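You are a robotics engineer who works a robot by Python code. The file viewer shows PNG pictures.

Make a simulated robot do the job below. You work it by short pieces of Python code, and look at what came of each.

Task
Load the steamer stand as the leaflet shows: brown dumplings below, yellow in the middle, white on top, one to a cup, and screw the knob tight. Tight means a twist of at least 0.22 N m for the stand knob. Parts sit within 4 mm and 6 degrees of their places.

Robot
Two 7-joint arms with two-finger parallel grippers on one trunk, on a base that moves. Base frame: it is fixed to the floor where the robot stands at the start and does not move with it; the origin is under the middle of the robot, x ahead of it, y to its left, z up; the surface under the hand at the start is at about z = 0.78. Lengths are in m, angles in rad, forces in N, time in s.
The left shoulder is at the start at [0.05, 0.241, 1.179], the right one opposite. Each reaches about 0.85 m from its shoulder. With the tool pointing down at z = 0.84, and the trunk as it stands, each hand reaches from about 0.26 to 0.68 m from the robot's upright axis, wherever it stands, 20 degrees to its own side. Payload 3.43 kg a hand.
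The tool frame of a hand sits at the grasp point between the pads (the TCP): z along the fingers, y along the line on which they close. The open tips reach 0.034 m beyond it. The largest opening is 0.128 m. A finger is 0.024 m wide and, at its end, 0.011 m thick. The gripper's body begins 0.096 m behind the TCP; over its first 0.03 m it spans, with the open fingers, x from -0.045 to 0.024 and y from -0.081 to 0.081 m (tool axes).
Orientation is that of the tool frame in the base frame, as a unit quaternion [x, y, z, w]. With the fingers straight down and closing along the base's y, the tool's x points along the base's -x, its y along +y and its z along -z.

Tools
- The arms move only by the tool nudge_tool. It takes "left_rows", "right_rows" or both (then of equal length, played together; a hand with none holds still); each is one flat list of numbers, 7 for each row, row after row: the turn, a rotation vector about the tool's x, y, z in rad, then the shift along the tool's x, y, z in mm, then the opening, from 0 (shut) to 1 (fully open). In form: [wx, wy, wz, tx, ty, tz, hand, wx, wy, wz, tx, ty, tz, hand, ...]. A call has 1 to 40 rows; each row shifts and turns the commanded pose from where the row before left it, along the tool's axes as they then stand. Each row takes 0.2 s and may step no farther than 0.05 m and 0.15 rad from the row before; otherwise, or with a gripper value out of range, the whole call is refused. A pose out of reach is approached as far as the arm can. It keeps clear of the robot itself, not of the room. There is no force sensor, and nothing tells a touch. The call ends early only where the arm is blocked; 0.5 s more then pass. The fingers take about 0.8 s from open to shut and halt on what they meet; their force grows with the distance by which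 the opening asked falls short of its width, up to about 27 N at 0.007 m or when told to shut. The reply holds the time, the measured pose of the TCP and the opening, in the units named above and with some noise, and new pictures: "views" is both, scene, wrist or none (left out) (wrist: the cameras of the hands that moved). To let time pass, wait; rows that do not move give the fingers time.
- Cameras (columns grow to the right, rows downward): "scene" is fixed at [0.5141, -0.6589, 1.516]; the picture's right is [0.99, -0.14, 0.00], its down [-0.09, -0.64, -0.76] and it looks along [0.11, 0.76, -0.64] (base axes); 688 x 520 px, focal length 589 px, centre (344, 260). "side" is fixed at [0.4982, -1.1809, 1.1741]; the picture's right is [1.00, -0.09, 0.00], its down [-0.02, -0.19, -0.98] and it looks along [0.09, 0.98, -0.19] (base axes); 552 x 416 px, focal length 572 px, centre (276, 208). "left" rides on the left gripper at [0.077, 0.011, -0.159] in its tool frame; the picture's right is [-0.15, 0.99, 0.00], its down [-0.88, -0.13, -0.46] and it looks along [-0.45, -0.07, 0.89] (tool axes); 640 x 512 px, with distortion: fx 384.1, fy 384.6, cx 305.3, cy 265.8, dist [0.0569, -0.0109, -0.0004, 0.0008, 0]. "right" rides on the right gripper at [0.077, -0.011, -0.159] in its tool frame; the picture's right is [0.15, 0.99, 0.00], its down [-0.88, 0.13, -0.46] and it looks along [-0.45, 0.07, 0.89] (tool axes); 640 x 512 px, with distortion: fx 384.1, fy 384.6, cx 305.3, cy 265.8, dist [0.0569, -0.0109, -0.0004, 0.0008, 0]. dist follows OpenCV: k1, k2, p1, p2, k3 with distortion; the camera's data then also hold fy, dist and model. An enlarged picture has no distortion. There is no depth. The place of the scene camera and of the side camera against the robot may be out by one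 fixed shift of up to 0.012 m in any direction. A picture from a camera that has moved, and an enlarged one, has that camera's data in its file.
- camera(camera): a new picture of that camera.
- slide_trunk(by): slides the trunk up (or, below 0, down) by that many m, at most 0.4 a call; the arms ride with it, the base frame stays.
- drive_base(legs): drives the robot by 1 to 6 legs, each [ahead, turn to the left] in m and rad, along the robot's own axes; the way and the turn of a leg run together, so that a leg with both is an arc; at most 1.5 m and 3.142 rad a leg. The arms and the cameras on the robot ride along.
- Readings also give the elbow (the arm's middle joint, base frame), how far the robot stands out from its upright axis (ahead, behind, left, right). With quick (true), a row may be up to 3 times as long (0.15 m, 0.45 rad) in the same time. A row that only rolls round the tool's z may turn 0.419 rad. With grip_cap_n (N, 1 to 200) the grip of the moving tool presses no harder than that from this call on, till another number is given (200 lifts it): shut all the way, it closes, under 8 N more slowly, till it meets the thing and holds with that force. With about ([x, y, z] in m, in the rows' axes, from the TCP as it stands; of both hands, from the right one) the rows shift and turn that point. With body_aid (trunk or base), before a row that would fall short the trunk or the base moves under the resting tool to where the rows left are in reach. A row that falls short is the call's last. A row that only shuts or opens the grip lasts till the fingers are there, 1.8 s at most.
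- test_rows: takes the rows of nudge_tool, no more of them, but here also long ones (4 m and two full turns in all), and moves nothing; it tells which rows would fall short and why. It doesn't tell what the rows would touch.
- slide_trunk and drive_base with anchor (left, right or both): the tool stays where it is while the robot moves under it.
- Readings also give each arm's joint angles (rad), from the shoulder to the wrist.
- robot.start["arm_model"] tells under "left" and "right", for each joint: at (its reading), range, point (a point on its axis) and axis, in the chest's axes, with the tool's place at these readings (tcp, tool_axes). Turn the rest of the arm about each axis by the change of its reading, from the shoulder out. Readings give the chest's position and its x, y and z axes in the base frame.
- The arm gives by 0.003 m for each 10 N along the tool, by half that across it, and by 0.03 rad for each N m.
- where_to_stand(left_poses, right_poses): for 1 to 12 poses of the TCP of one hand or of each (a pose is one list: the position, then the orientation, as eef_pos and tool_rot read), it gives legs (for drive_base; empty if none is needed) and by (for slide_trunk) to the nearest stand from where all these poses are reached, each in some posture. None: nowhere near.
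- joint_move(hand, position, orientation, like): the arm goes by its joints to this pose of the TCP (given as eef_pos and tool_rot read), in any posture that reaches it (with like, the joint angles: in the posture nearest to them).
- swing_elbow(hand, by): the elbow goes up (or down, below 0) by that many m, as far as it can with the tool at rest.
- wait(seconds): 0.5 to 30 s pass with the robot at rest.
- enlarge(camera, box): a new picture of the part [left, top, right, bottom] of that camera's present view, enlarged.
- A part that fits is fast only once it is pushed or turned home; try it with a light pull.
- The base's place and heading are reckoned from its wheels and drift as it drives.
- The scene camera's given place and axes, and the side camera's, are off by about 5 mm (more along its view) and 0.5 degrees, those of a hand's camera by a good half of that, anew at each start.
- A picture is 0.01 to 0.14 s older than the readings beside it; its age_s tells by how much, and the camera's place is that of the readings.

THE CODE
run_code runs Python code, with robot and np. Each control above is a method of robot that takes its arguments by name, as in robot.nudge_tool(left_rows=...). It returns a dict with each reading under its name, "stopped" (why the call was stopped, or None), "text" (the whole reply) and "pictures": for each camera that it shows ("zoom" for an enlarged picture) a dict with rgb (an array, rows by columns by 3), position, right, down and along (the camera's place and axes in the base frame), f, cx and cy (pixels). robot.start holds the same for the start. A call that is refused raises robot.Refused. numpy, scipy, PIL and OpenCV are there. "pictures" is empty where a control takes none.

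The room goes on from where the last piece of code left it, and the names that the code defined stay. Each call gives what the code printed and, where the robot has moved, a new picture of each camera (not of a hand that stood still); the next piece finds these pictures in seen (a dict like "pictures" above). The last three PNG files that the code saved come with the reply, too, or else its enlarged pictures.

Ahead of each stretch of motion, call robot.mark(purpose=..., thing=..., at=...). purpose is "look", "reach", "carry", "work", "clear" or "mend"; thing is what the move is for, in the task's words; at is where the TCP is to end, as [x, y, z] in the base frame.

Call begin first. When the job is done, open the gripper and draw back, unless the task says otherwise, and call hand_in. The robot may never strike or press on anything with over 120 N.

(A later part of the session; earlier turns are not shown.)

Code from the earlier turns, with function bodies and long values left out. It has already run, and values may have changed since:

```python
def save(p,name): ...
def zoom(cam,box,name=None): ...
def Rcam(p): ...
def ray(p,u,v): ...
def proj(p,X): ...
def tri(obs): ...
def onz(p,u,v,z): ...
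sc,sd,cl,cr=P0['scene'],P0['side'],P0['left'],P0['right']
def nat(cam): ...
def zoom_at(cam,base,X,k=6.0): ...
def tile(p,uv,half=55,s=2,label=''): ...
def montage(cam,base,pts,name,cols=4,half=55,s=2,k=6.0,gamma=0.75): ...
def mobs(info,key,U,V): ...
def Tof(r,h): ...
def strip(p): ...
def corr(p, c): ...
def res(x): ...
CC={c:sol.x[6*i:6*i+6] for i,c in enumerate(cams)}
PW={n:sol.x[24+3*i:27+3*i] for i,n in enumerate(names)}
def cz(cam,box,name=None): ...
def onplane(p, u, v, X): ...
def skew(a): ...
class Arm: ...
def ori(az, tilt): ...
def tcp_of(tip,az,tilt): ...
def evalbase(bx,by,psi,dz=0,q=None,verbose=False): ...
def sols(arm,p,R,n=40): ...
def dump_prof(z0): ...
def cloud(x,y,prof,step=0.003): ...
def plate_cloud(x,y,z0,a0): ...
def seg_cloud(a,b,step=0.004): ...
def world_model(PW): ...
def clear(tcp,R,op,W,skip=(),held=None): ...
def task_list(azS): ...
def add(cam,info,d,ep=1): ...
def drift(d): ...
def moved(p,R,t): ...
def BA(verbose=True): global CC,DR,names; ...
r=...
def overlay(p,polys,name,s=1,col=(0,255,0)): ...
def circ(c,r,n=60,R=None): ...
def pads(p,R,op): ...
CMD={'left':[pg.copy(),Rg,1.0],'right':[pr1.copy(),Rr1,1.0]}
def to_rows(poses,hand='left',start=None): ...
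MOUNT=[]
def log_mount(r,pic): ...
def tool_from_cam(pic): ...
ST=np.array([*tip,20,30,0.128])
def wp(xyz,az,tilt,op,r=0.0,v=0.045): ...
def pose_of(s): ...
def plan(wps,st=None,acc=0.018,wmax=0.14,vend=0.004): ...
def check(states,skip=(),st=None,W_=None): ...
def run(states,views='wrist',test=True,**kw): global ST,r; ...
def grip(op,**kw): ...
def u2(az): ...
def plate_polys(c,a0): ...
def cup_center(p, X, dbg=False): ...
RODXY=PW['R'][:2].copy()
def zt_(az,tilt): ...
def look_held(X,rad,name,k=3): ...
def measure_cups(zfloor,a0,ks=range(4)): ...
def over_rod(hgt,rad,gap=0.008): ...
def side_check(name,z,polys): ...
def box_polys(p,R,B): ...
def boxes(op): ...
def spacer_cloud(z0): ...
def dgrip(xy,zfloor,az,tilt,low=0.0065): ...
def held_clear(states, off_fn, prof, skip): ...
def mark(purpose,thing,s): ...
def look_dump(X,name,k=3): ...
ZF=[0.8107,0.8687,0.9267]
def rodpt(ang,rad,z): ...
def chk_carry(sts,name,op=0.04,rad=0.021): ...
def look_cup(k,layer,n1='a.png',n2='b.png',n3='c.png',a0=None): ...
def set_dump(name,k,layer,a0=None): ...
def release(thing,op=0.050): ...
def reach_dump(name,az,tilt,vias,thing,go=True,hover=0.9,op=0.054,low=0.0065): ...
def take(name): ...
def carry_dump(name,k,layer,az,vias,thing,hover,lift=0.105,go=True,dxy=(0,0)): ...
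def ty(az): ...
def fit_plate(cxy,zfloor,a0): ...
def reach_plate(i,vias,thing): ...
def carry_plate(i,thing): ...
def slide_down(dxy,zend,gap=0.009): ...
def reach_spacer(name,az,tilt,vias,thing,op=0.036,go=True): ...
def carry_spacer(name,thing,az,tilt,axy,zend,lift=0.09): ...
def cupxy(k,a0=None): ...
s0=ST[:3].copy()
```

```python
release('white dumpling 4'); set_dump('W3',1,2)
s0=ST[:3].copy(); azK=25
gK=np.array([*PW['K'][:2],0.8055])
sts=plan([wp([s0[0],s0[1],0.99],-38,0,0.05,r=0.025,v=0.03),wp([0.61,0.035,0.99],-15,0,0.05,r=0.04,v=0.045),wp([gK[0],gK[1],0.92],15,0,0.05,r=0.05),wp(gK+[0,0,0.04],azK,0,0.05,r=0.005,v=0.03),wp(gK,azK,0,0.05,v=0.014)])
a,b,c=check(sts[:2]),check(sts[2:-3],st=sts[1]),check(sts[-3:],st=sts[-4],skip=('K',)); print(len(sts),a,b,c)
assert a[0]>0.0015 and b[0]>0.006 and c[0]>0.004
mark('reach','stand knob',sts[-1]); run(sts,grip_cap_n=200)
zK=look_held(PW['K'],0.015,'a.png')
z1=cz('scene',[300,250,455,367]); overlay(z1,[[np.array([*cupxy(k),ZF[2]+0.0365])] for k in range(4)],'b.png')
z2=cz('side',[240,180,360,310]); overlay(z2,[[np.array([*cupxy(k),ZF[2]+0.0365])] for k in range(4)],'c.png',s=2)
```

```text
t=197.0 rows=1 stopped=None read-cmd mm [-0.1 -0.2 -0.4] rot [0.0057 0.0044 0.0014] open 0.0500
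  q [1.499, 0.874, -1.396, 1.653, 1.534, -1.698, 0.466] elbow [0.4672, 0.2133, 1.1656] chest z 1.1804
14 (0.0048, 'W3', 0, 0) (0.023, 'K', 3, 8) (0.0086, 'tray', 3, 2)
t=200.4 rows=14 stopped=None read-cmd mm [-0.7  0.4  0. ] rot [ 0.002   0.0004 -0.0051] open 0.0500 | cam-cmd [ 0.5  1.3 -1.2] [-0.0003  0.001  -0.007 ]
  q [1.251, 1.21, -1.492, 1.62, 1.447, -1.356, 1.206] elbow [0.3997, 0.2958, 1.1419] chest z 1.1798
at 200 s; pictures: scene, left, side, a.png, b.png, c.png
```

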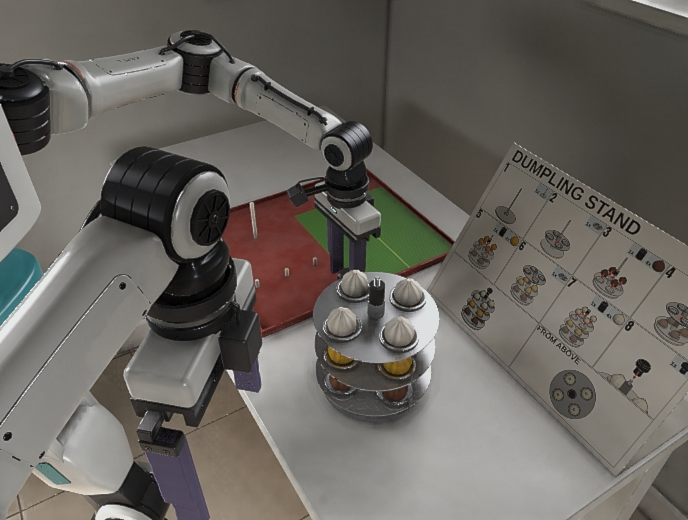

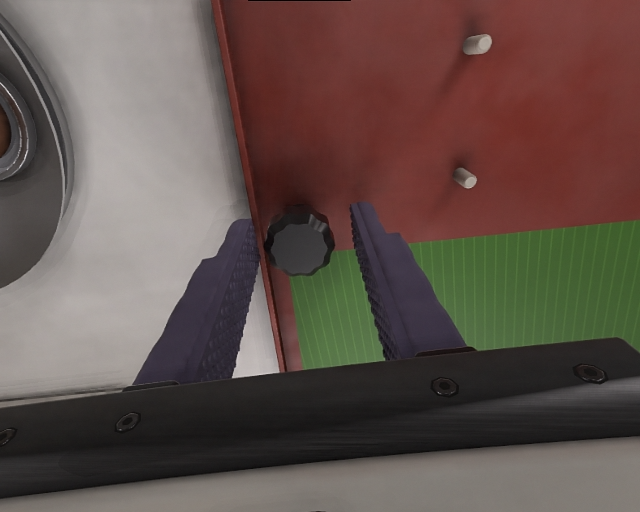

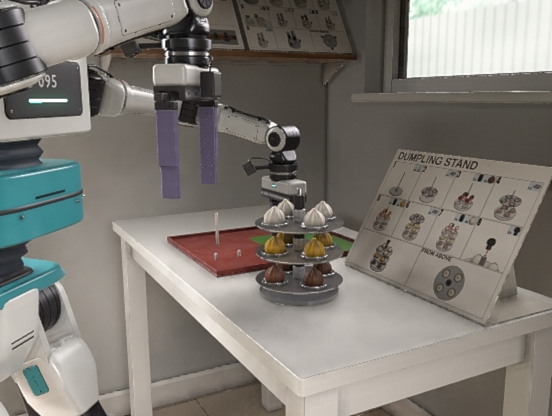

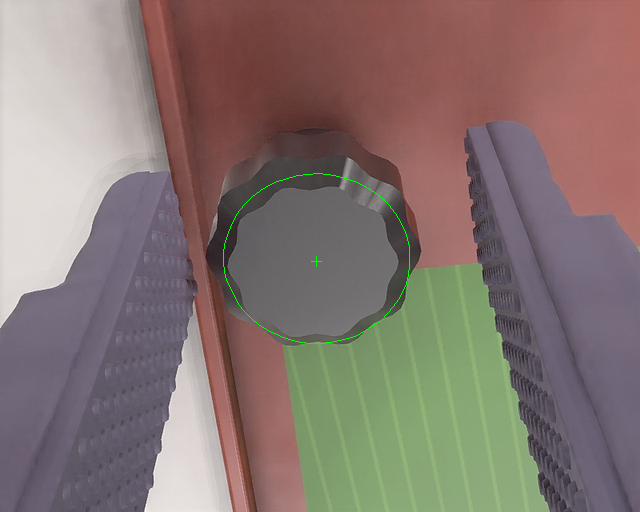

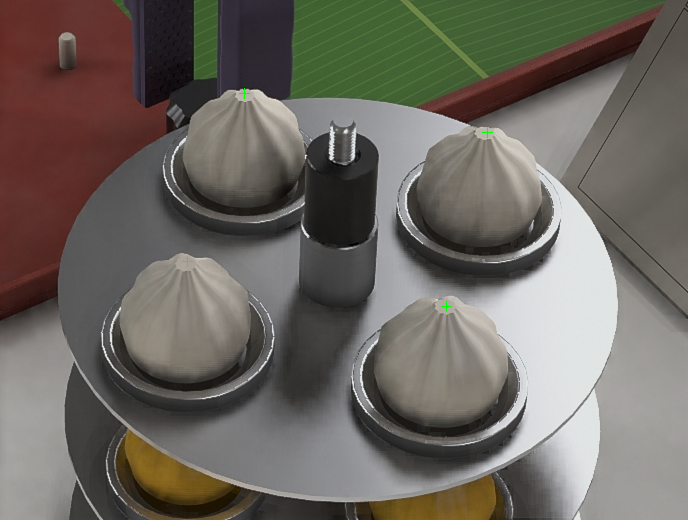

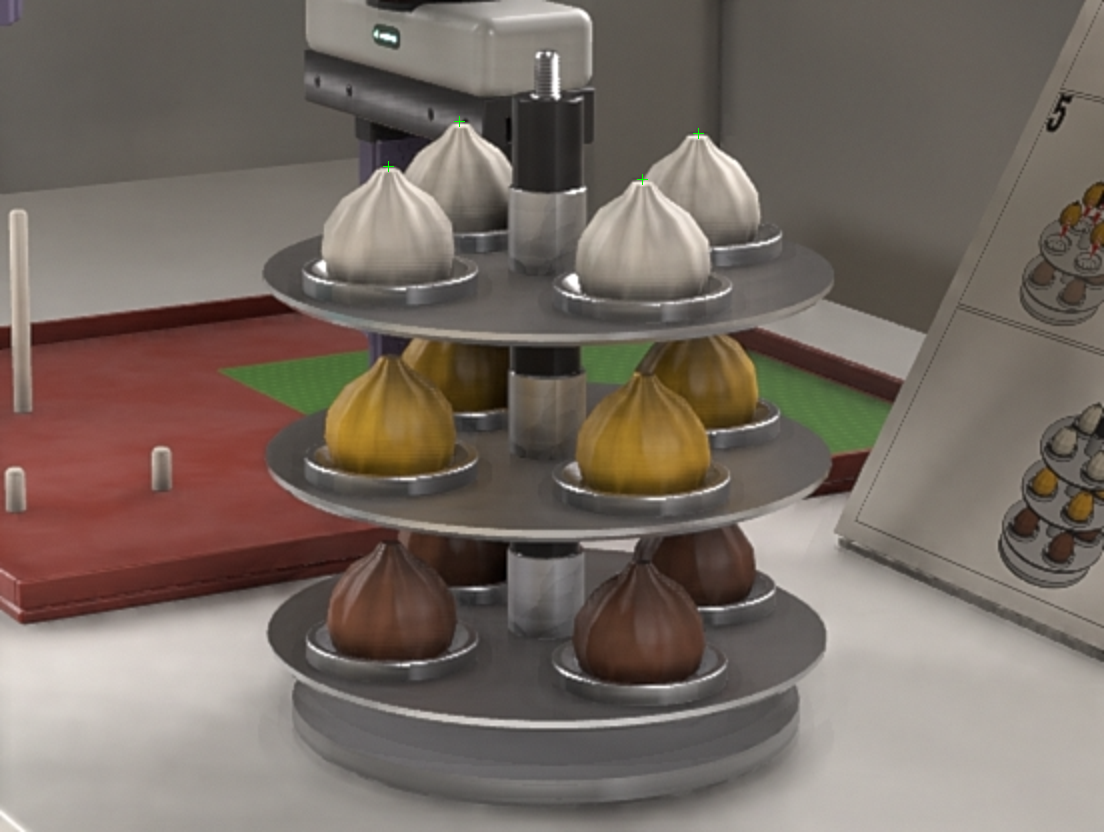

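```python
def in_tool(z,u,v,ztool,raw=None):
    raw=r['pictures']['left'] if raw is None else raw
    pt,Rt=tool_from_cam(raw); o,d=ray(z,u,v); o=Rt.inv().apply(o-pt); d=Rt.inv().apply(d); return o+d*(ztool-o[2])/d[2]
print(np.mean(MOUNT,0),np.std(MOUNT,0),len(MOUNT))
print('knob',in_tool(zK,312.5,261,0.034-0.020)*1000)
for uv in[(166,172),(198,290),(466,130),(479,255)]: print(in_tool(zK,*uv,0.034)*1000)
```

```text
[ 0.0771  0.0122 -0.1577 -0.3504 -0.4055  1.682 ] [0.0011 0.0009 0.0008 0.0017 0.0016 0.0016] 50
knob [ 0.9462 -1.7201 14.    ]
[ 12.4197 -26.0364  34.    ]
[-10.8445 -25.0783  34.    ]
[12.376  26.2967 34.    ]
[-11.3379  26.4255  34.    ]
at 200 s; pictures: none, as the robot has not moved
```

```python
s=ST.copy(); s[:3]+=-0.002*ty(azK)-0.0003*u2(azK); s[5]=0.044; s2=s.copy(); s2[5]=0
run([s,s2],test=False)
zK2=look_held(PW['K'],0.014,'a.png')
g=ST[:3].copy(); azP=95
top=np.array([RODXY[0]+0.0002,RODXY[1]-0.001,PW['R'][2]+0.0202+0.007])
sts=plan([wp(g+[0,0,0.17],azK+15,0,0,r=0.07,v=0.035),wp([top[0],top[1]+0.08,top[2]+0.02],azP-18,0,0,r=0.06,v=0.045),wp(top+[0,0,0.016],azP,0,0,r=0.014,v=0.04),wp(top,azP,0,0,v=0.012)],acc=0.015)
s2=sts.copy(); s2[:,5]=0.036; st=ST.copy(); st[5]=0.036
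print(len(sts),check(s2[:-2],skip=('K',),st=st),held_clear(sts[:-2],lambda x:np.array([0,0,-0.008]),0.016,('K','tray')))
print(robot.test_rows(left_rows=to_rows([pose_of(x) for x in list(sts)+[np.r_[top[:2],1.005,azP-30*k,0,0] for k in range(1,11)]+[np.r_[top[:2],1.005,azP-320,0,0]]],start=pose_of(ST)))['text'])
```

```text
t=201.4 rows=2 stopped=None read-cmd mm [ 0.9  1.  -0.3] rot [0.0015 0.0024 0.0012] open 0.0343 | cam-cmd [-0.2  1.5 -1.5] [0.0012 0.0007 0.0025]
  q [1.25, 1.203, -1.491, 1.614, 1.447, -1.358, 1.215] elbow [0.4028, 0.2969, 1.1433] chest z 1.1798
14 (0.0122, 'tray', 3, 0) (0.0235, 'rod', 11)
every row is in reach
at 201 s; pictures: scene, left, side, a.png
```

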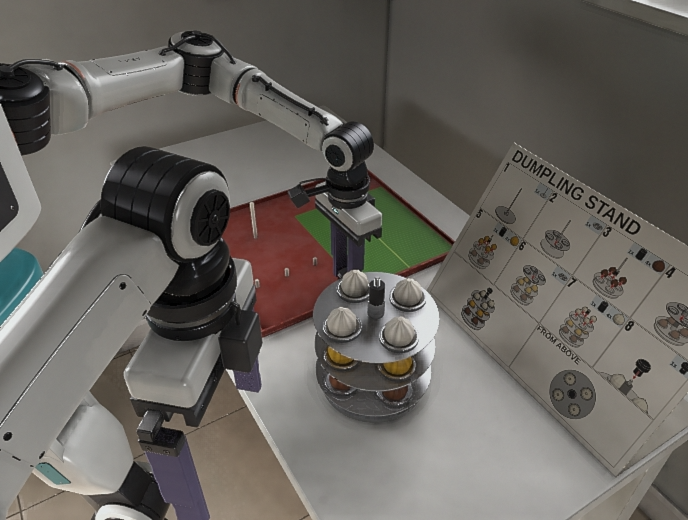

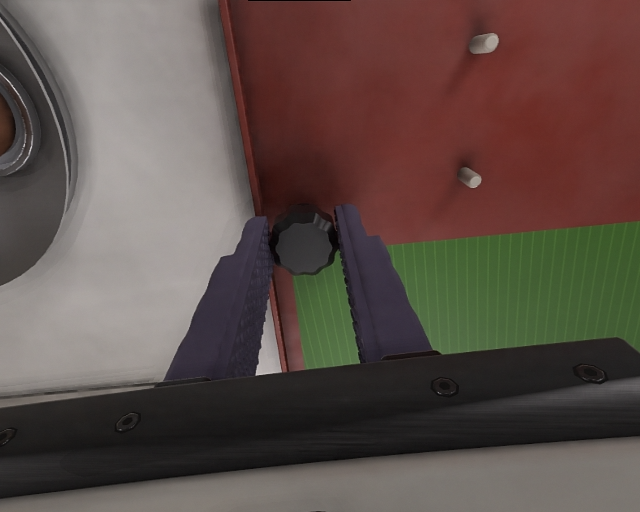

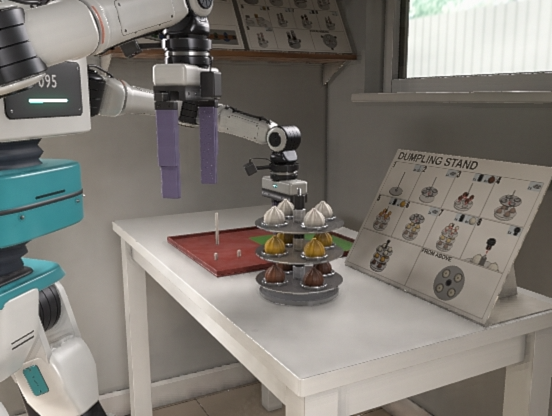

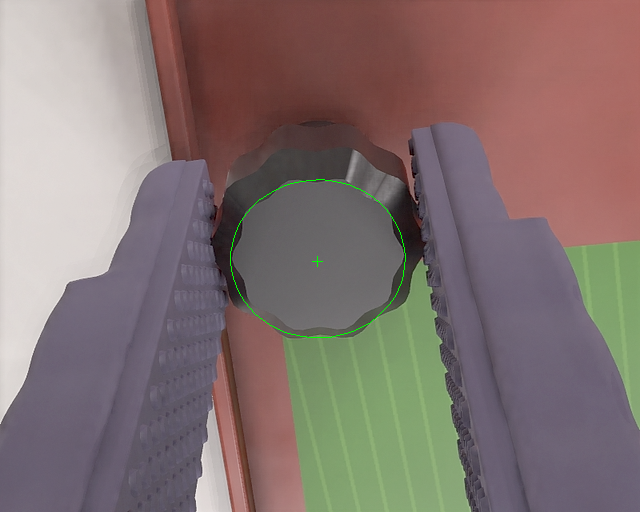

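```python
kin=in_tool(zK2,318,255.5,0.034-0.020); print('knob in tool',kin*1000)
mark('carry','stand knob onto the rod',np.r_[top[:2],1.005,azP,0,0]); run(sts)
zz=over_rod(0.0397,0.0105,gap=0.007)
```

```text
knob in tool [ 0.811   0.6223 14.    ]
t=204.6 rows=14 stopped=None read-cmd mm [0.5 0.4 0.4] rot [-0.0028 -0.0001 -0.001 ] open 0.0343 | cam-cmd [ 2.1  1.  -0.2] [-0.0032 -0.0004 -0.0008]
  q [1.772, 0.677, -1.518, 1.412, 1.702, -1.77, 2.765] elbow [0.4858, 0.1552, 1.2277] chest z 1.1766
scene mm/px 0.0733
side mm/px 0.1093
left mm/px 0.0727
at 205 s; pictures: scene, left, side, a.png, b.png, c.png
```

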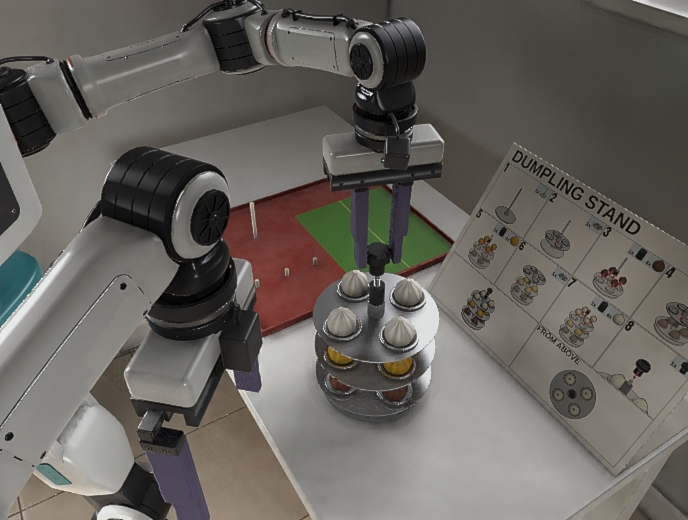

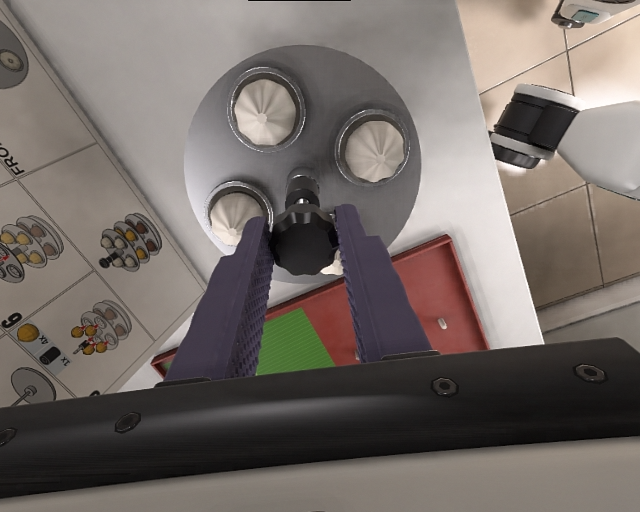

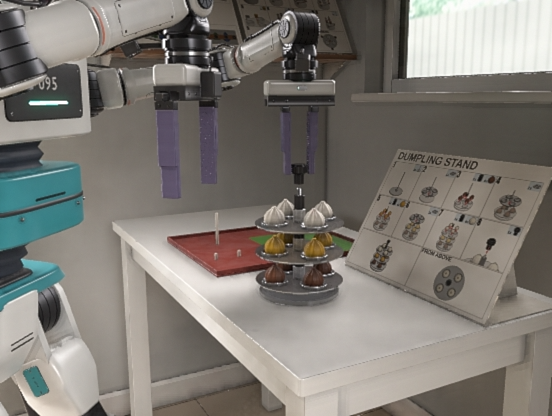

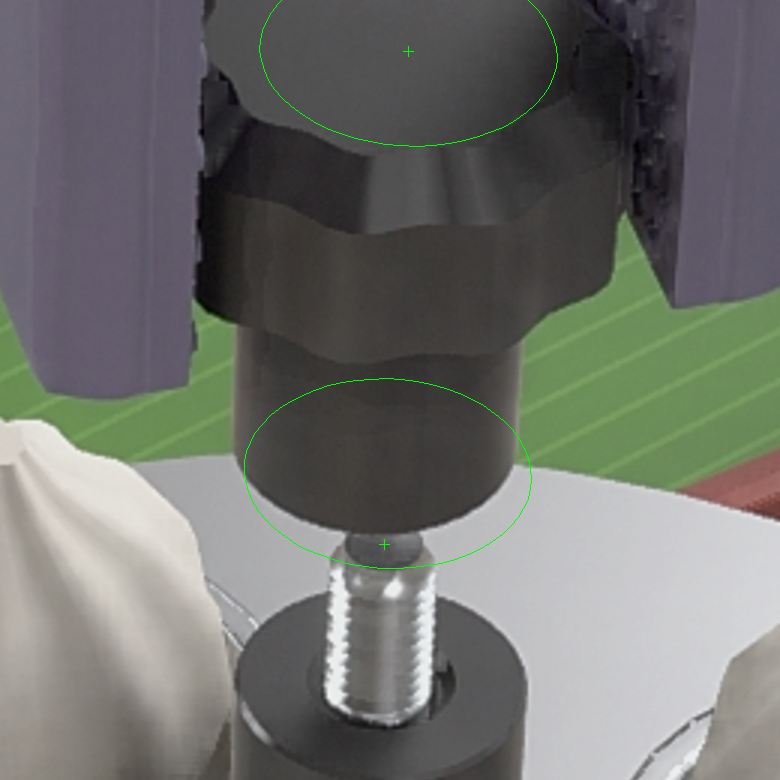

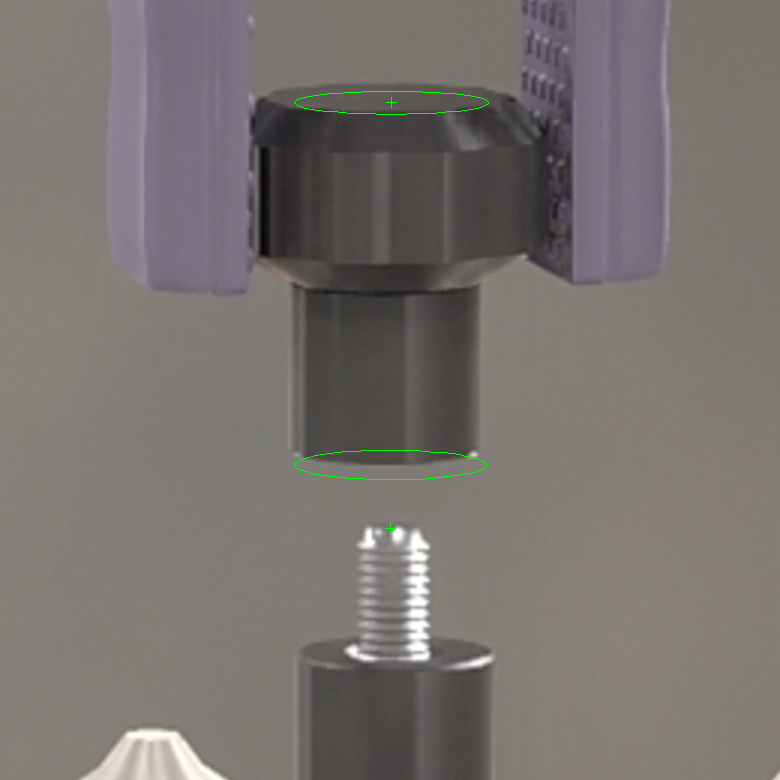

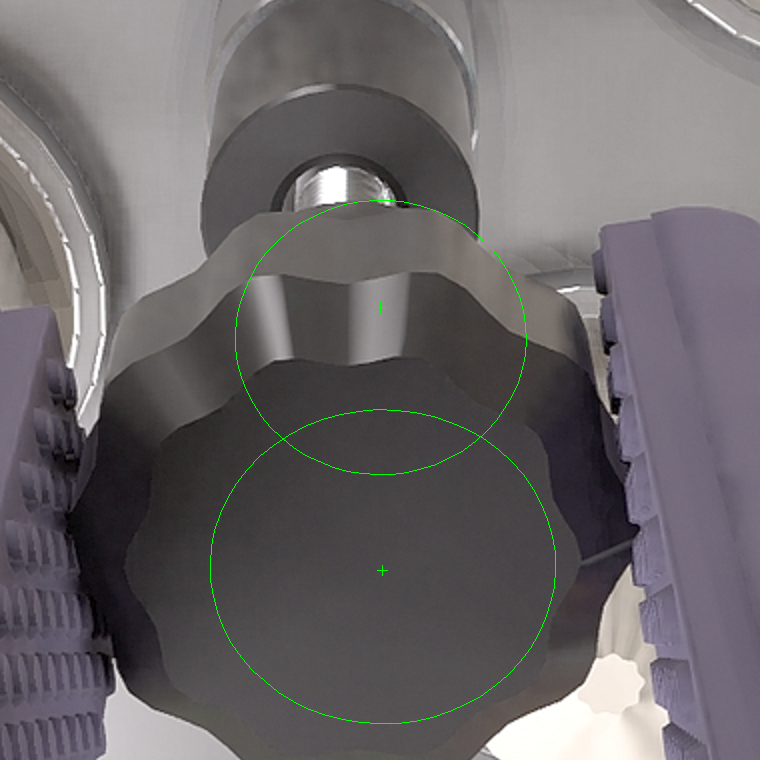

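```python
ax=ST[:3]+[0.00065,-0.0018,0]
sts=plan([wp(ax+[0,0,-0.004],azP,0,0,r=0.002,v=0.004),wp(ax+[0,0,-0.0118],azP,0,0,v=0.004)],acc=0.008,vend=0.002)
run(sts)
def knob_view(name='a.png',s=3,h=130):
    X=np.array([*RODXY,1.0]); z=corr(zoom_at('side',sd,X),CC['side']); z['rgb']=255*(z['rgb']/255)**0.7
    P=[[X+[-0.03,0,d],X+[-0.024,0,d]] for d in np.arange(-0.02,0.041,0.005)]+[[PW['R']]]
    im=overlay(z,P,None,s=s); u,v=proj(z,X+[0,0,0.005]); im.crop((int(u-h)*s,int(v-h)*s,int(u+h)*s,int(v+h)*s)).save(name); return z
kv=knob_view()
z=corr(zoom_at('scene',sc,np.array([*RODXY,1.0])),CC['scene']); z['rgb']=255*(z['rgb']/255)**0.7; overlay(z,[[PW['R']]],'b.png')
```

```text
t=205.8 rows=4 stopped=None read-cmd mm [ 0.9  0.3 -0.7] rot [-0.0029  0.0027 -0.0038] open 0.0343 | cam-cmd [ 2.1  0.8 -0.7] [-0.003  -0.0009 -0.0022]
  q [1.749, 0.677, -1.522, 1.419, 1.688, -1.749, 2.768] elbow [0.4814, 0.1564, 1.2216] chest z 1.1766
at 206 s; pictures: scene, left, side, a.png, b.png
```

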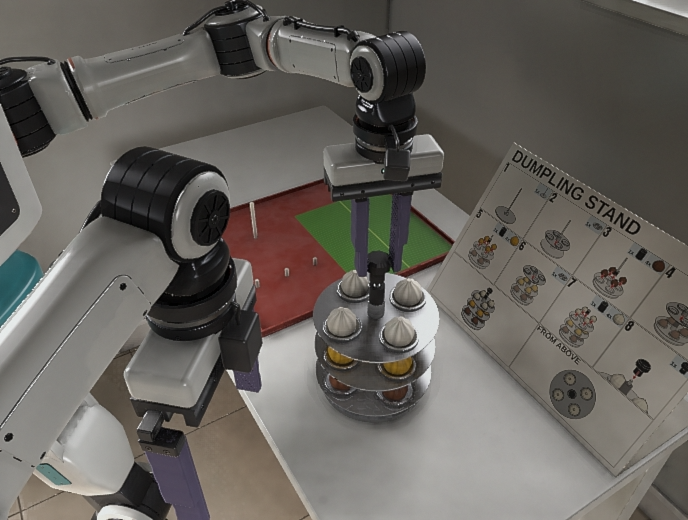

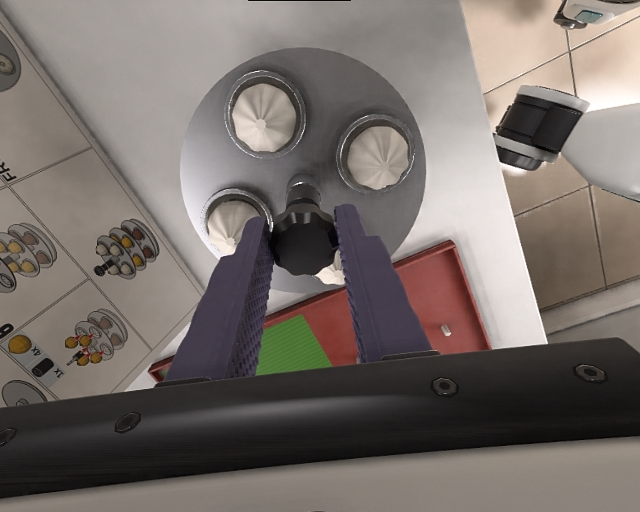

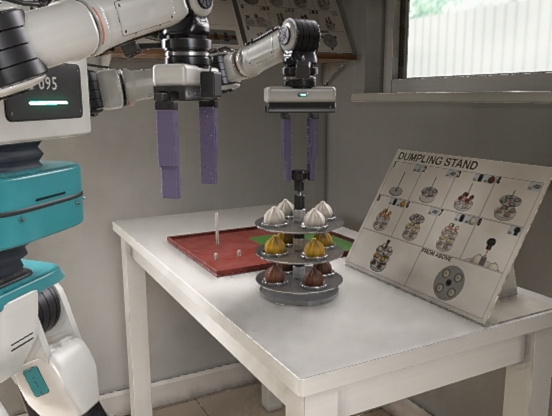

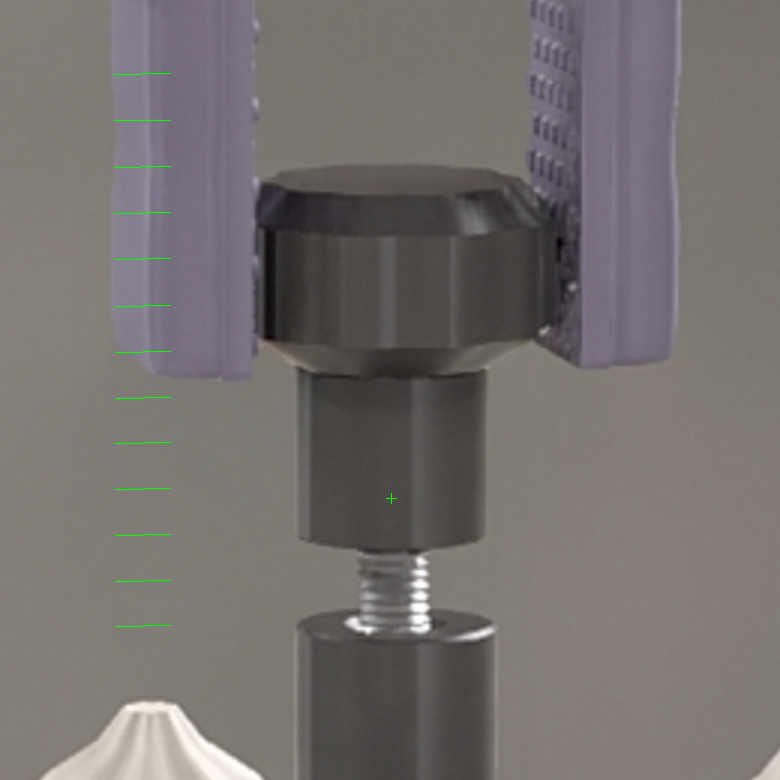

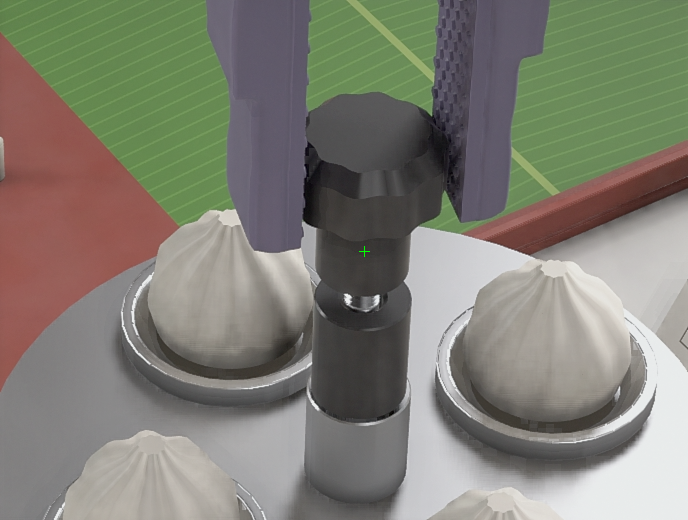

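```python
def meas_knob(z=None):
    # height of the knob stem's lower edge and of a fingertip, from the side camera
    X=np.array([*RODXY,1.0]); z=corr(zoom_at('side',sd,X),CC['side']) if z is None else z
    return z
sts=plan([wp(ST[:3]+[0,0,-0.004],azP,0,0,v=0.003)],acc=0.008,vend=0.002)
run(sts)
kv2=knob_view()
```

```text
t=206.4 rows=2 stopped=None read-cmd mm [ 0.4  1.  -0.3] rot [-0.0029  0.0027 -0.0038] open 0.0343 | cam-cmd [ 0.6  0.5 -0.5] [-0.0026  0.0006 -0.0033]
  q [1.74, 0.679, -1.524, 1.424, 1.682, -1.74, 2.768] elbow [0.4857, 0.1584, 1.2206] chest z 1.1765
at 206 s; pictures: scene, left, side, a.png
```

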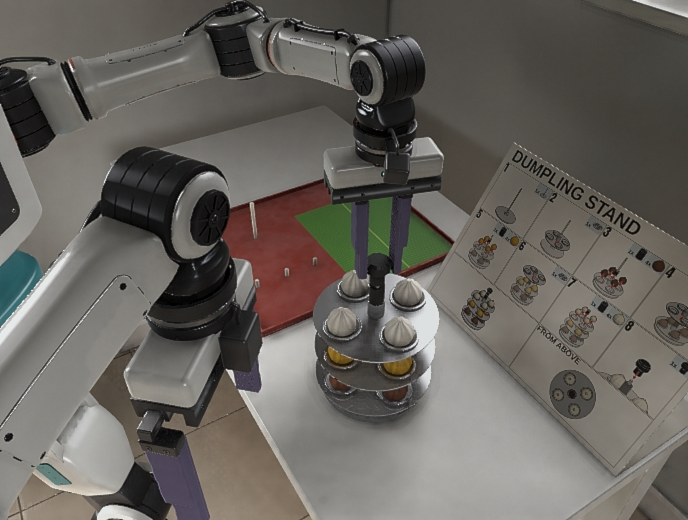

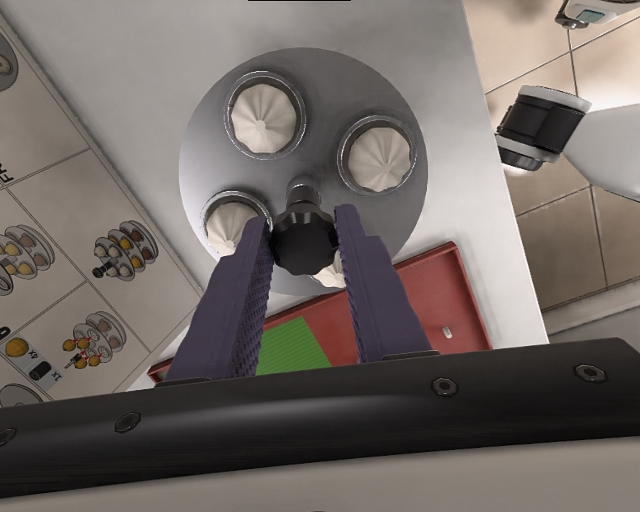

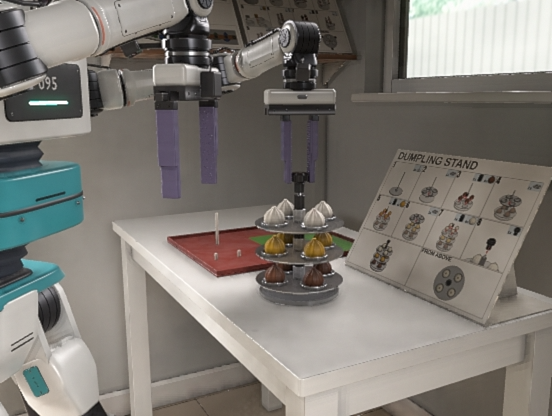

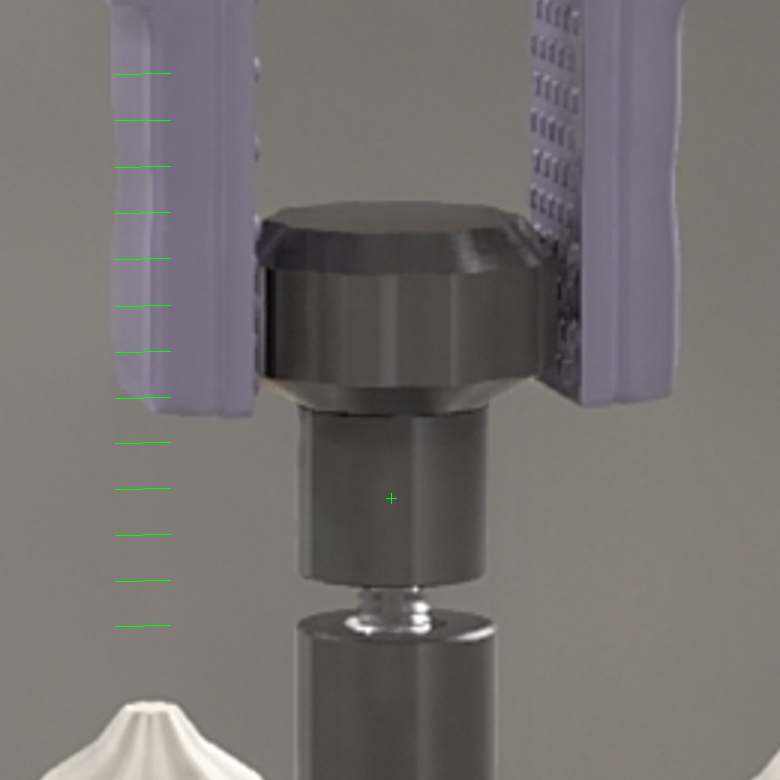

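```python
sts=plan([wp(ST[:3]+[0,0,-0.0035],azP,0,0,v=0.003)],acc=0.008,vend=0.002)
run(sts)
kv3=knob_view()
```

```text
t=207.0 rows=2 stopped=None read-cmd mm [0.3 1.  3.2] rot [-0.0028 -0.0001 -0.0038] open 0.0343 | cam-cmd [0.5 0.5 3. ] [-0.0031 -0.0001 -0.0031]
  q [1.738, 0.679, -1.522, 1.422, 1.681, -1.74, 2.768] elbow [0.4857, 0.1584, 1.2206] chest z 1.1767
at 207 s; pictures: scene, side, a.png
```

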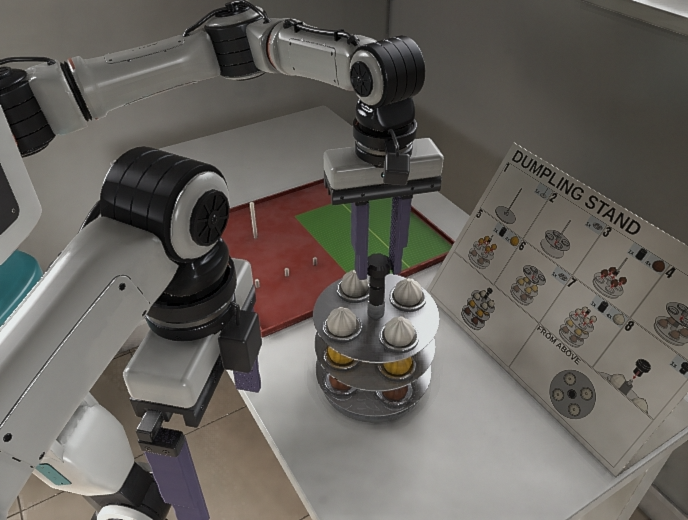

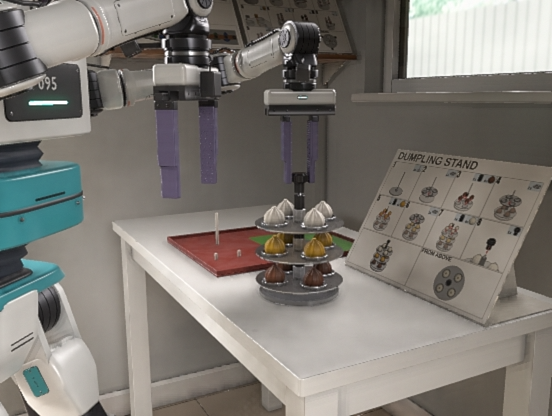

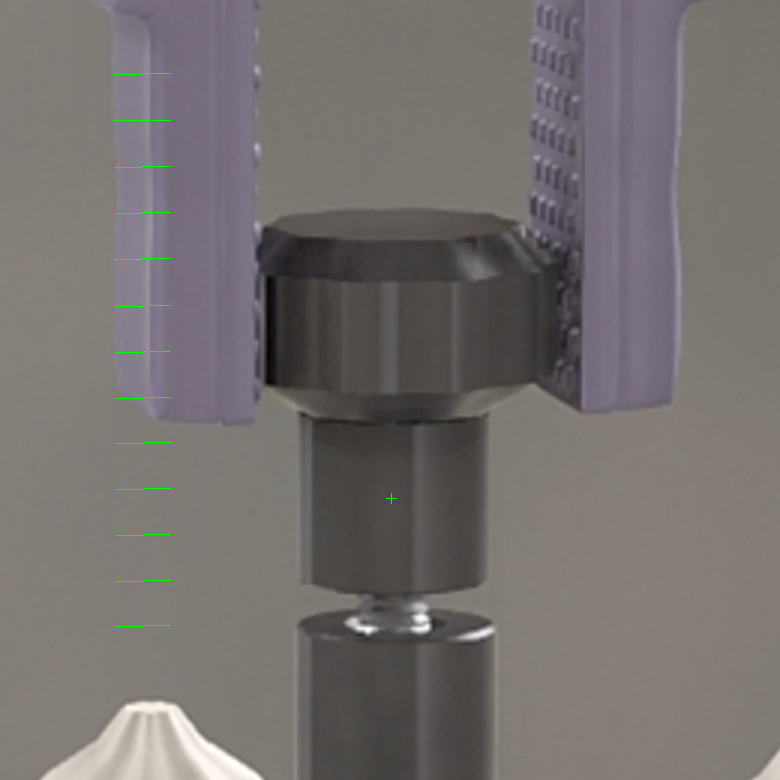

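```python
def roll_states(deg,op=0.0,vmax=23.0,st=None,dz=0.0):
    st=ST if st is None else st
    n=int(np.ceil(abs(deg)/vmax))+1; w=np.ones(n); w[0]=w[-1]=0.5; c=np.cumsum(w)/w.sum()
    return np.array([np.r_[st[0],st[1],st[2]+dz*x,st[3]+deg*x,0,op] for x in c])
def to_rows(poses,hand='left',start=None):
    p,R,o=CMD[hand] if start is None else start; rows=[]
    for p2,R2,o2 in poses:
        w=(R.inv()*R2).as_rotvec(); t=R.inv().apply(p2-p)*1000
        w[np.abs(w)<1e-9]=0; t[np.abs(t)<1e-7]=0
        rows+=[float(x) for x in (*w,*t,o2)]; p,R=p2,R2
    return rows
def stand_state():
    # angle of the top plate from its dumpling tips is checked by eye; returns the scene crop
    z1=cz('scene',[300,235,455,352]); overlay(z1,[[np.array([*cupxy(k),ZF[2]+0.0365])] for k in range(4)],'b.png'); return z1
mark('work','stand knob (screw it down)',ST)
run(roll_states(-180))
kv4=knob_view(); ss=stand_state()
```

```text
t=209.2 rows=9 stopped=None read-cmd mm [1.1 1.9 2.6] rot [ 0.0043 -0.0012  0.0075] open 0.0343 | cam-cmd [-0.7  2.7  2.8] [ 0.0037 -0.0017  0.0073]
  q [1.695, 0.677, -1.456, 1.428, 1.639, -1.777, -0.36] elbow [0.4853, 0.1592, 1.2121] chest z 1.1766
at 209 s; pictures: scene, left, side, a.png, b.png
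```

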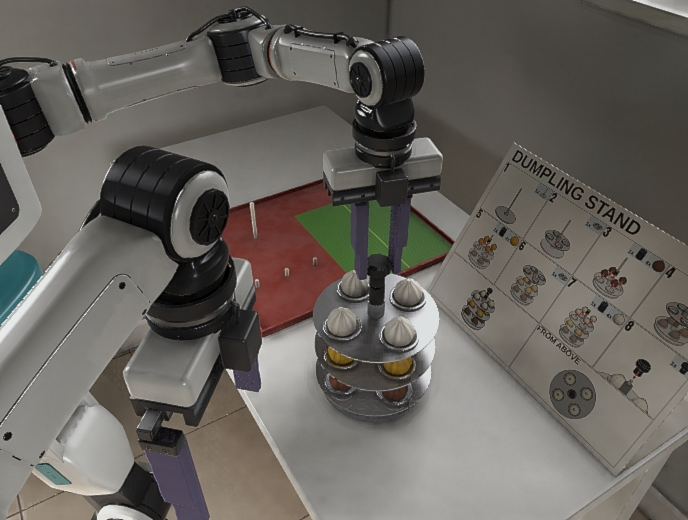

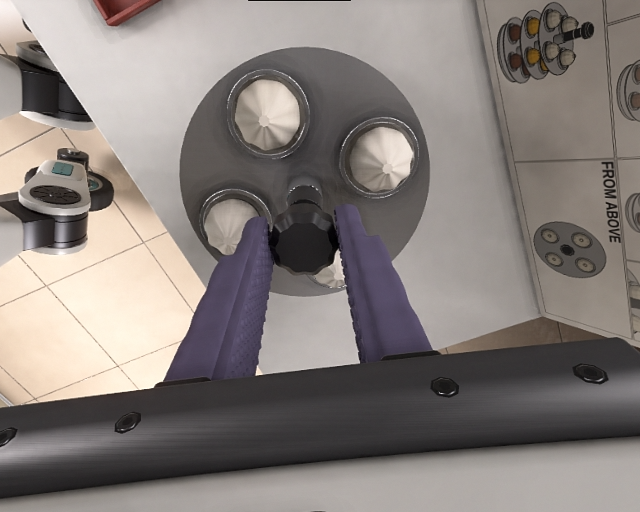

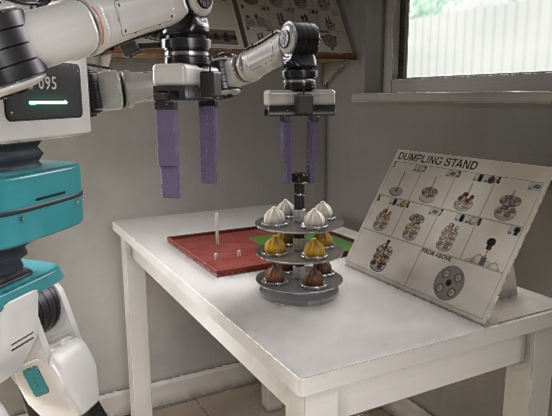

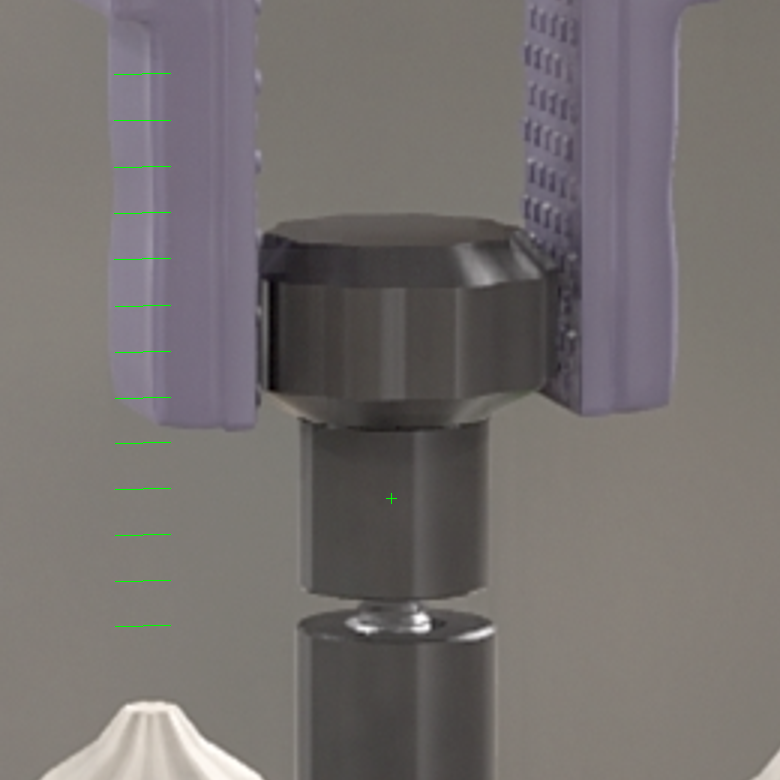

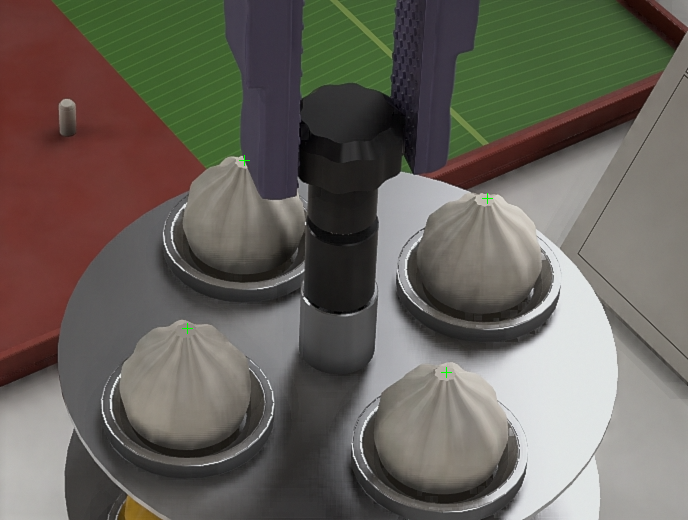

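```python
run(roll_states(-140),views='none')
def edge_height(z):
    # sub-pixel height of the stem's lower front edge, read left of the rod
    g=z['rgb'].astype(float).mean(2); X=np.array([*RODXY,1.0]); u,v=proj(z,X); 
    return g
kv5=knob_view('c.png')
def rewind(deg=320,dxy=(0,0),dz=0.0,op=0.046):
    s=ST.copy(); s[5]=op; s[:3]+=[dxy[0],dxy[1],dz]
    sts=np.vstack([s,s,s,roll_states(deg,op,st=s)]) if (dz or any(dxy)) else None
    grip(op,views='none')
    s=ST.copy(); sts=roll_states(deg,op)
    if dz or any(dxy):
        # the small shift rides on the first, short row
        first=s.copy(); first[:3]+=[dxy[0],dxy[1],dz]; first[3]+=7; sts=np.vstack([first,roll_states(deg-7,op,st=first)])
    run(sts)
rewind(320,dxy=(0,0.0007),dz=0.0015)
kv6=knob_view(); zK3=look_held(np.array([*RODXY,1.0225]),0.014,'b.png')
```

```text
t=211.1 rows=8 stopped=None read-cmd mm [0.5 0.6 1.8] rot [-0.0015 -0.0037  0.0058] open 0.0343
  q [1.669, 0.677, -1.412, 1.429, 1.616, -1.794, -2.805] elbow [0.4836, 0.1547, 1.2035] chest z 1.1774
t=211.8 rows=1 stopped=None read-cmd mm [-1.2  0.2 -1. ] rot [-0.0034 -0.0029  0.0058] open 0.0461
  q [1.665, 0.679, -1.414, 1.435, 1.614, -1.791, -2.801] elbow [0.4895, 0.1574, 1.2032] chest z 1.1773
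t=215.4 rows=16 stopped=None read-cmd mm [ 0.9  0.2 -1.5] rot [-0.0015  0.0014  0.0047] open 0.0461 | cam-cmd [ 1.6  1.6 -0.9] [-0.0031  0.0005  0.0047]
  q [1.721, 0.682, -1.504, 1.429, 1.667, -1.745, 2.775] elbow [0.4865, 0.1599, 1.2189] chest z 1.178
at 215 s; pictures: scene, left, side, c.png, a.png, b.png
```

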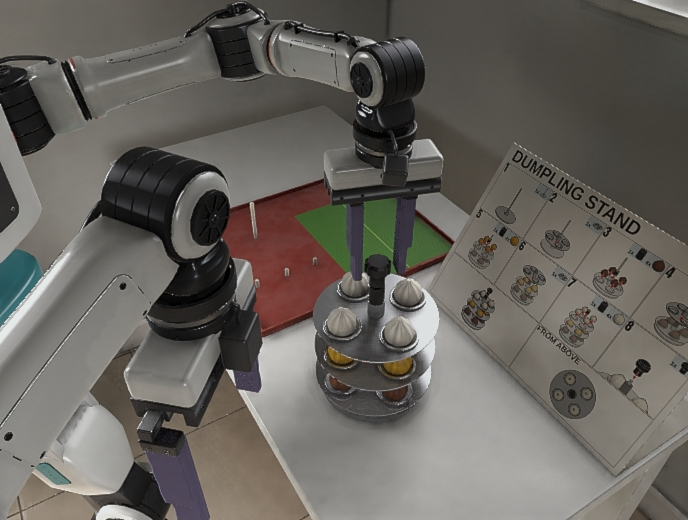

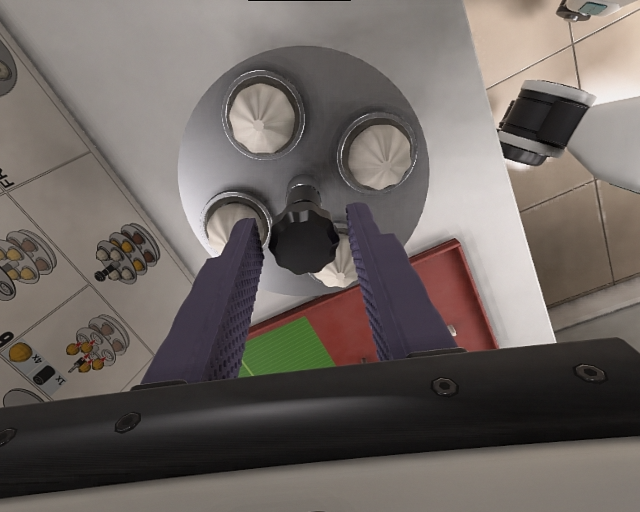

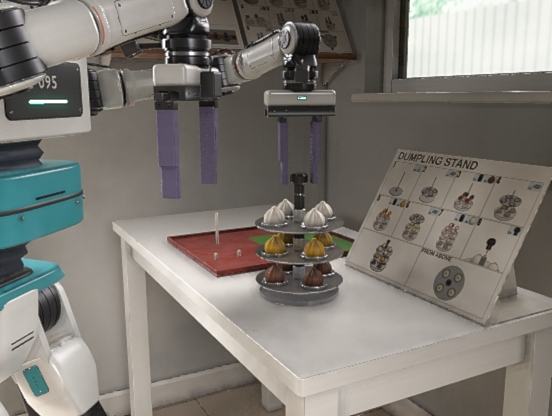

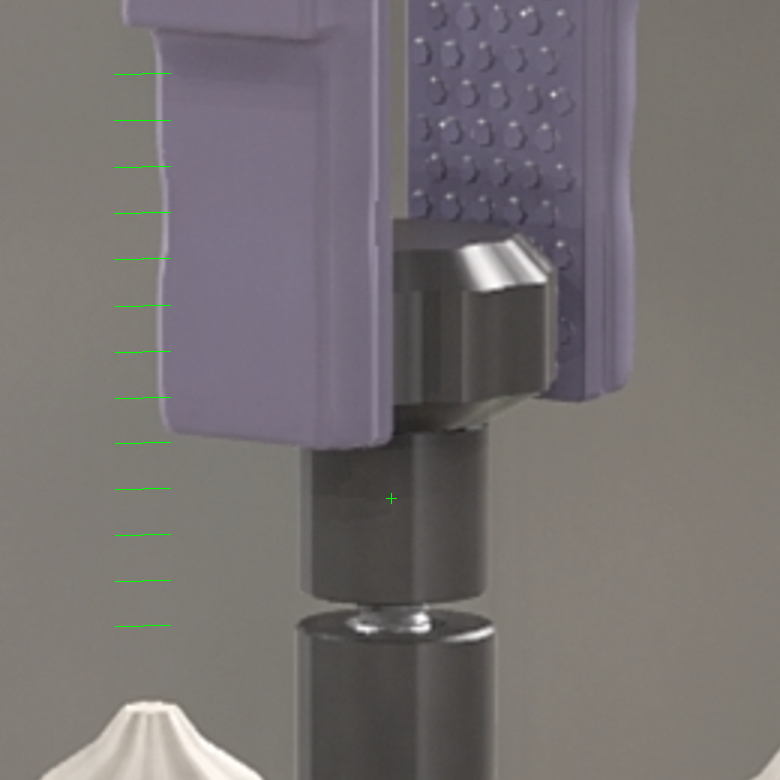

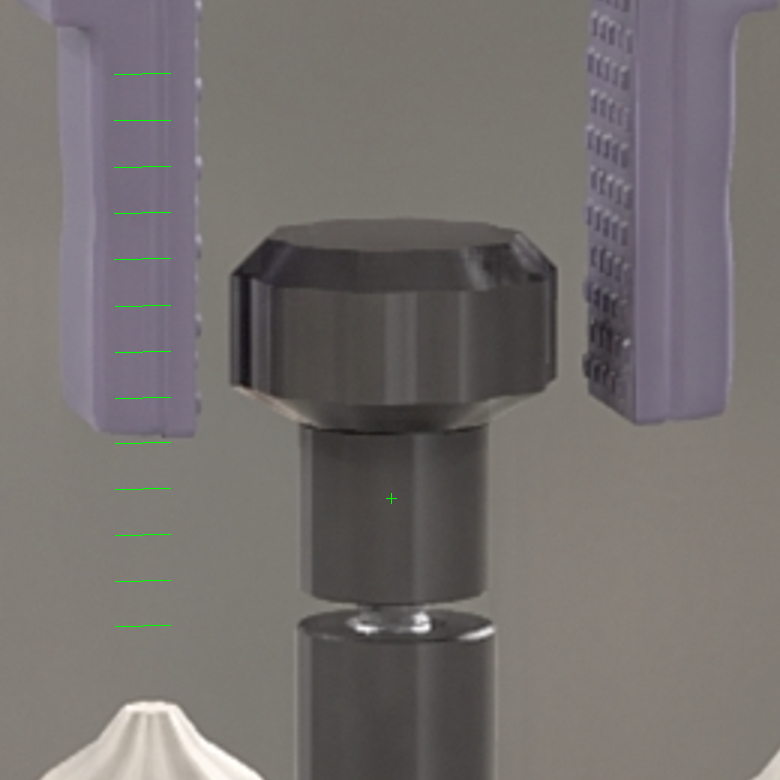

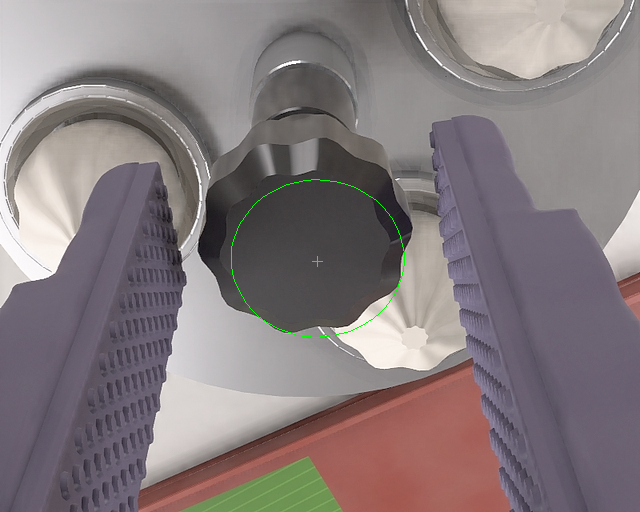

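```python
print('knob in tool',in_tool(zK3,305,250,0.034-0.0215)*1000)
def screw(deg,dz=-0.0008,close=True,vmax=23.0,views='none',**kw):
    if close: grip(0.0,views='none',**kw)
    first=ST.copy(); first[2]+=dz; first[3]-=min(7,deg); 
    sts=np.vstack([first,roll_states(-(deg-7),0.0,vmax=vmax,st=first)]) if deg>7 else np.array([first])
    run(sts,views=views)
screw(320); k1=knob_view('a.png'); rewind(320,dz=-0.0003)
screw(320); k2=knob_view('c.png'); ss=stand_state()
```

```text
knob in tool [ 1.9279  0.7547 12.5   ]
t=216.6 rows=1 stopped=None read-cmd mm [ 0.6  0.2 -1.5] rot [0.0014 0.0015 0.0033] open 0.0346
  q [1.721, 0.681, -1.503, 1.428, 1.667, -1.747, 2.777] elbow [0.4848, 0.1539, 1.2174] chest z 1.178
t=220.2 rows=16 stopped=None read-cmd mm [ 0.4  1.1 -0. ] rot [0.0008 0.0018 0.0014] open 0.0346
  q [1.658, 0.677, -1.412, 1.431, 1.611, -1.792, -2.808] elbow [0.4893, 0.1544, 1.2058] chest z 1.1785
t=220.9 rows=1 stopped=None read-cmd mm [ 0.4  1.1 -0. ] rot [ 0.0008  0.0018 -0.0005] open 0.0460
  q [1.658, 0.677, -1.412, 1.431, 1.611, -1.792, -2.808] elbow [0.4893, 0.1544, 1.2058] chest z 1.1785
t=224.5 rows=16 stopped=None read-cmd mm [0.6 1.1 0.5] rot [-0.     -0.      0.0033] open 0.0460 | cam-cmd [ 1.8  1.2 -0.5] [ 0.0002 -0.0007  0.0028]
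  q [1.731, 0.681, -1.513, 1.426, 1.672, -1.745, 2.775] elbow [0.485, 0.1588, 1.2164] chest z 1.176
t=225.4 rows=1 stopped=None read-cmd mm [0.4 1.1 0.4] rot [-0.0001  0.0028  0.0033] open 0.0336
  q [1.731, 0.681, -1.513, 1.426, 1.674, -1.745, 2.777] elbow [0.485, 0.1588, 1.2164] chest z 1.176
t=229.0 rows=16 stopped=None read-cmd mm [0.3 0.  0.2] rot [ 0.0018 -0.0008  0.0014] open 0.0336
  q [1.649, 0.675, -1.398, 1.431, 1.602, -1.799, -2.808] elbow [0.4875, 0.1571, 1.2028] chest z 1.179
at 229 s; pictures: scene, left, side, a.png, c.png, b.png
```

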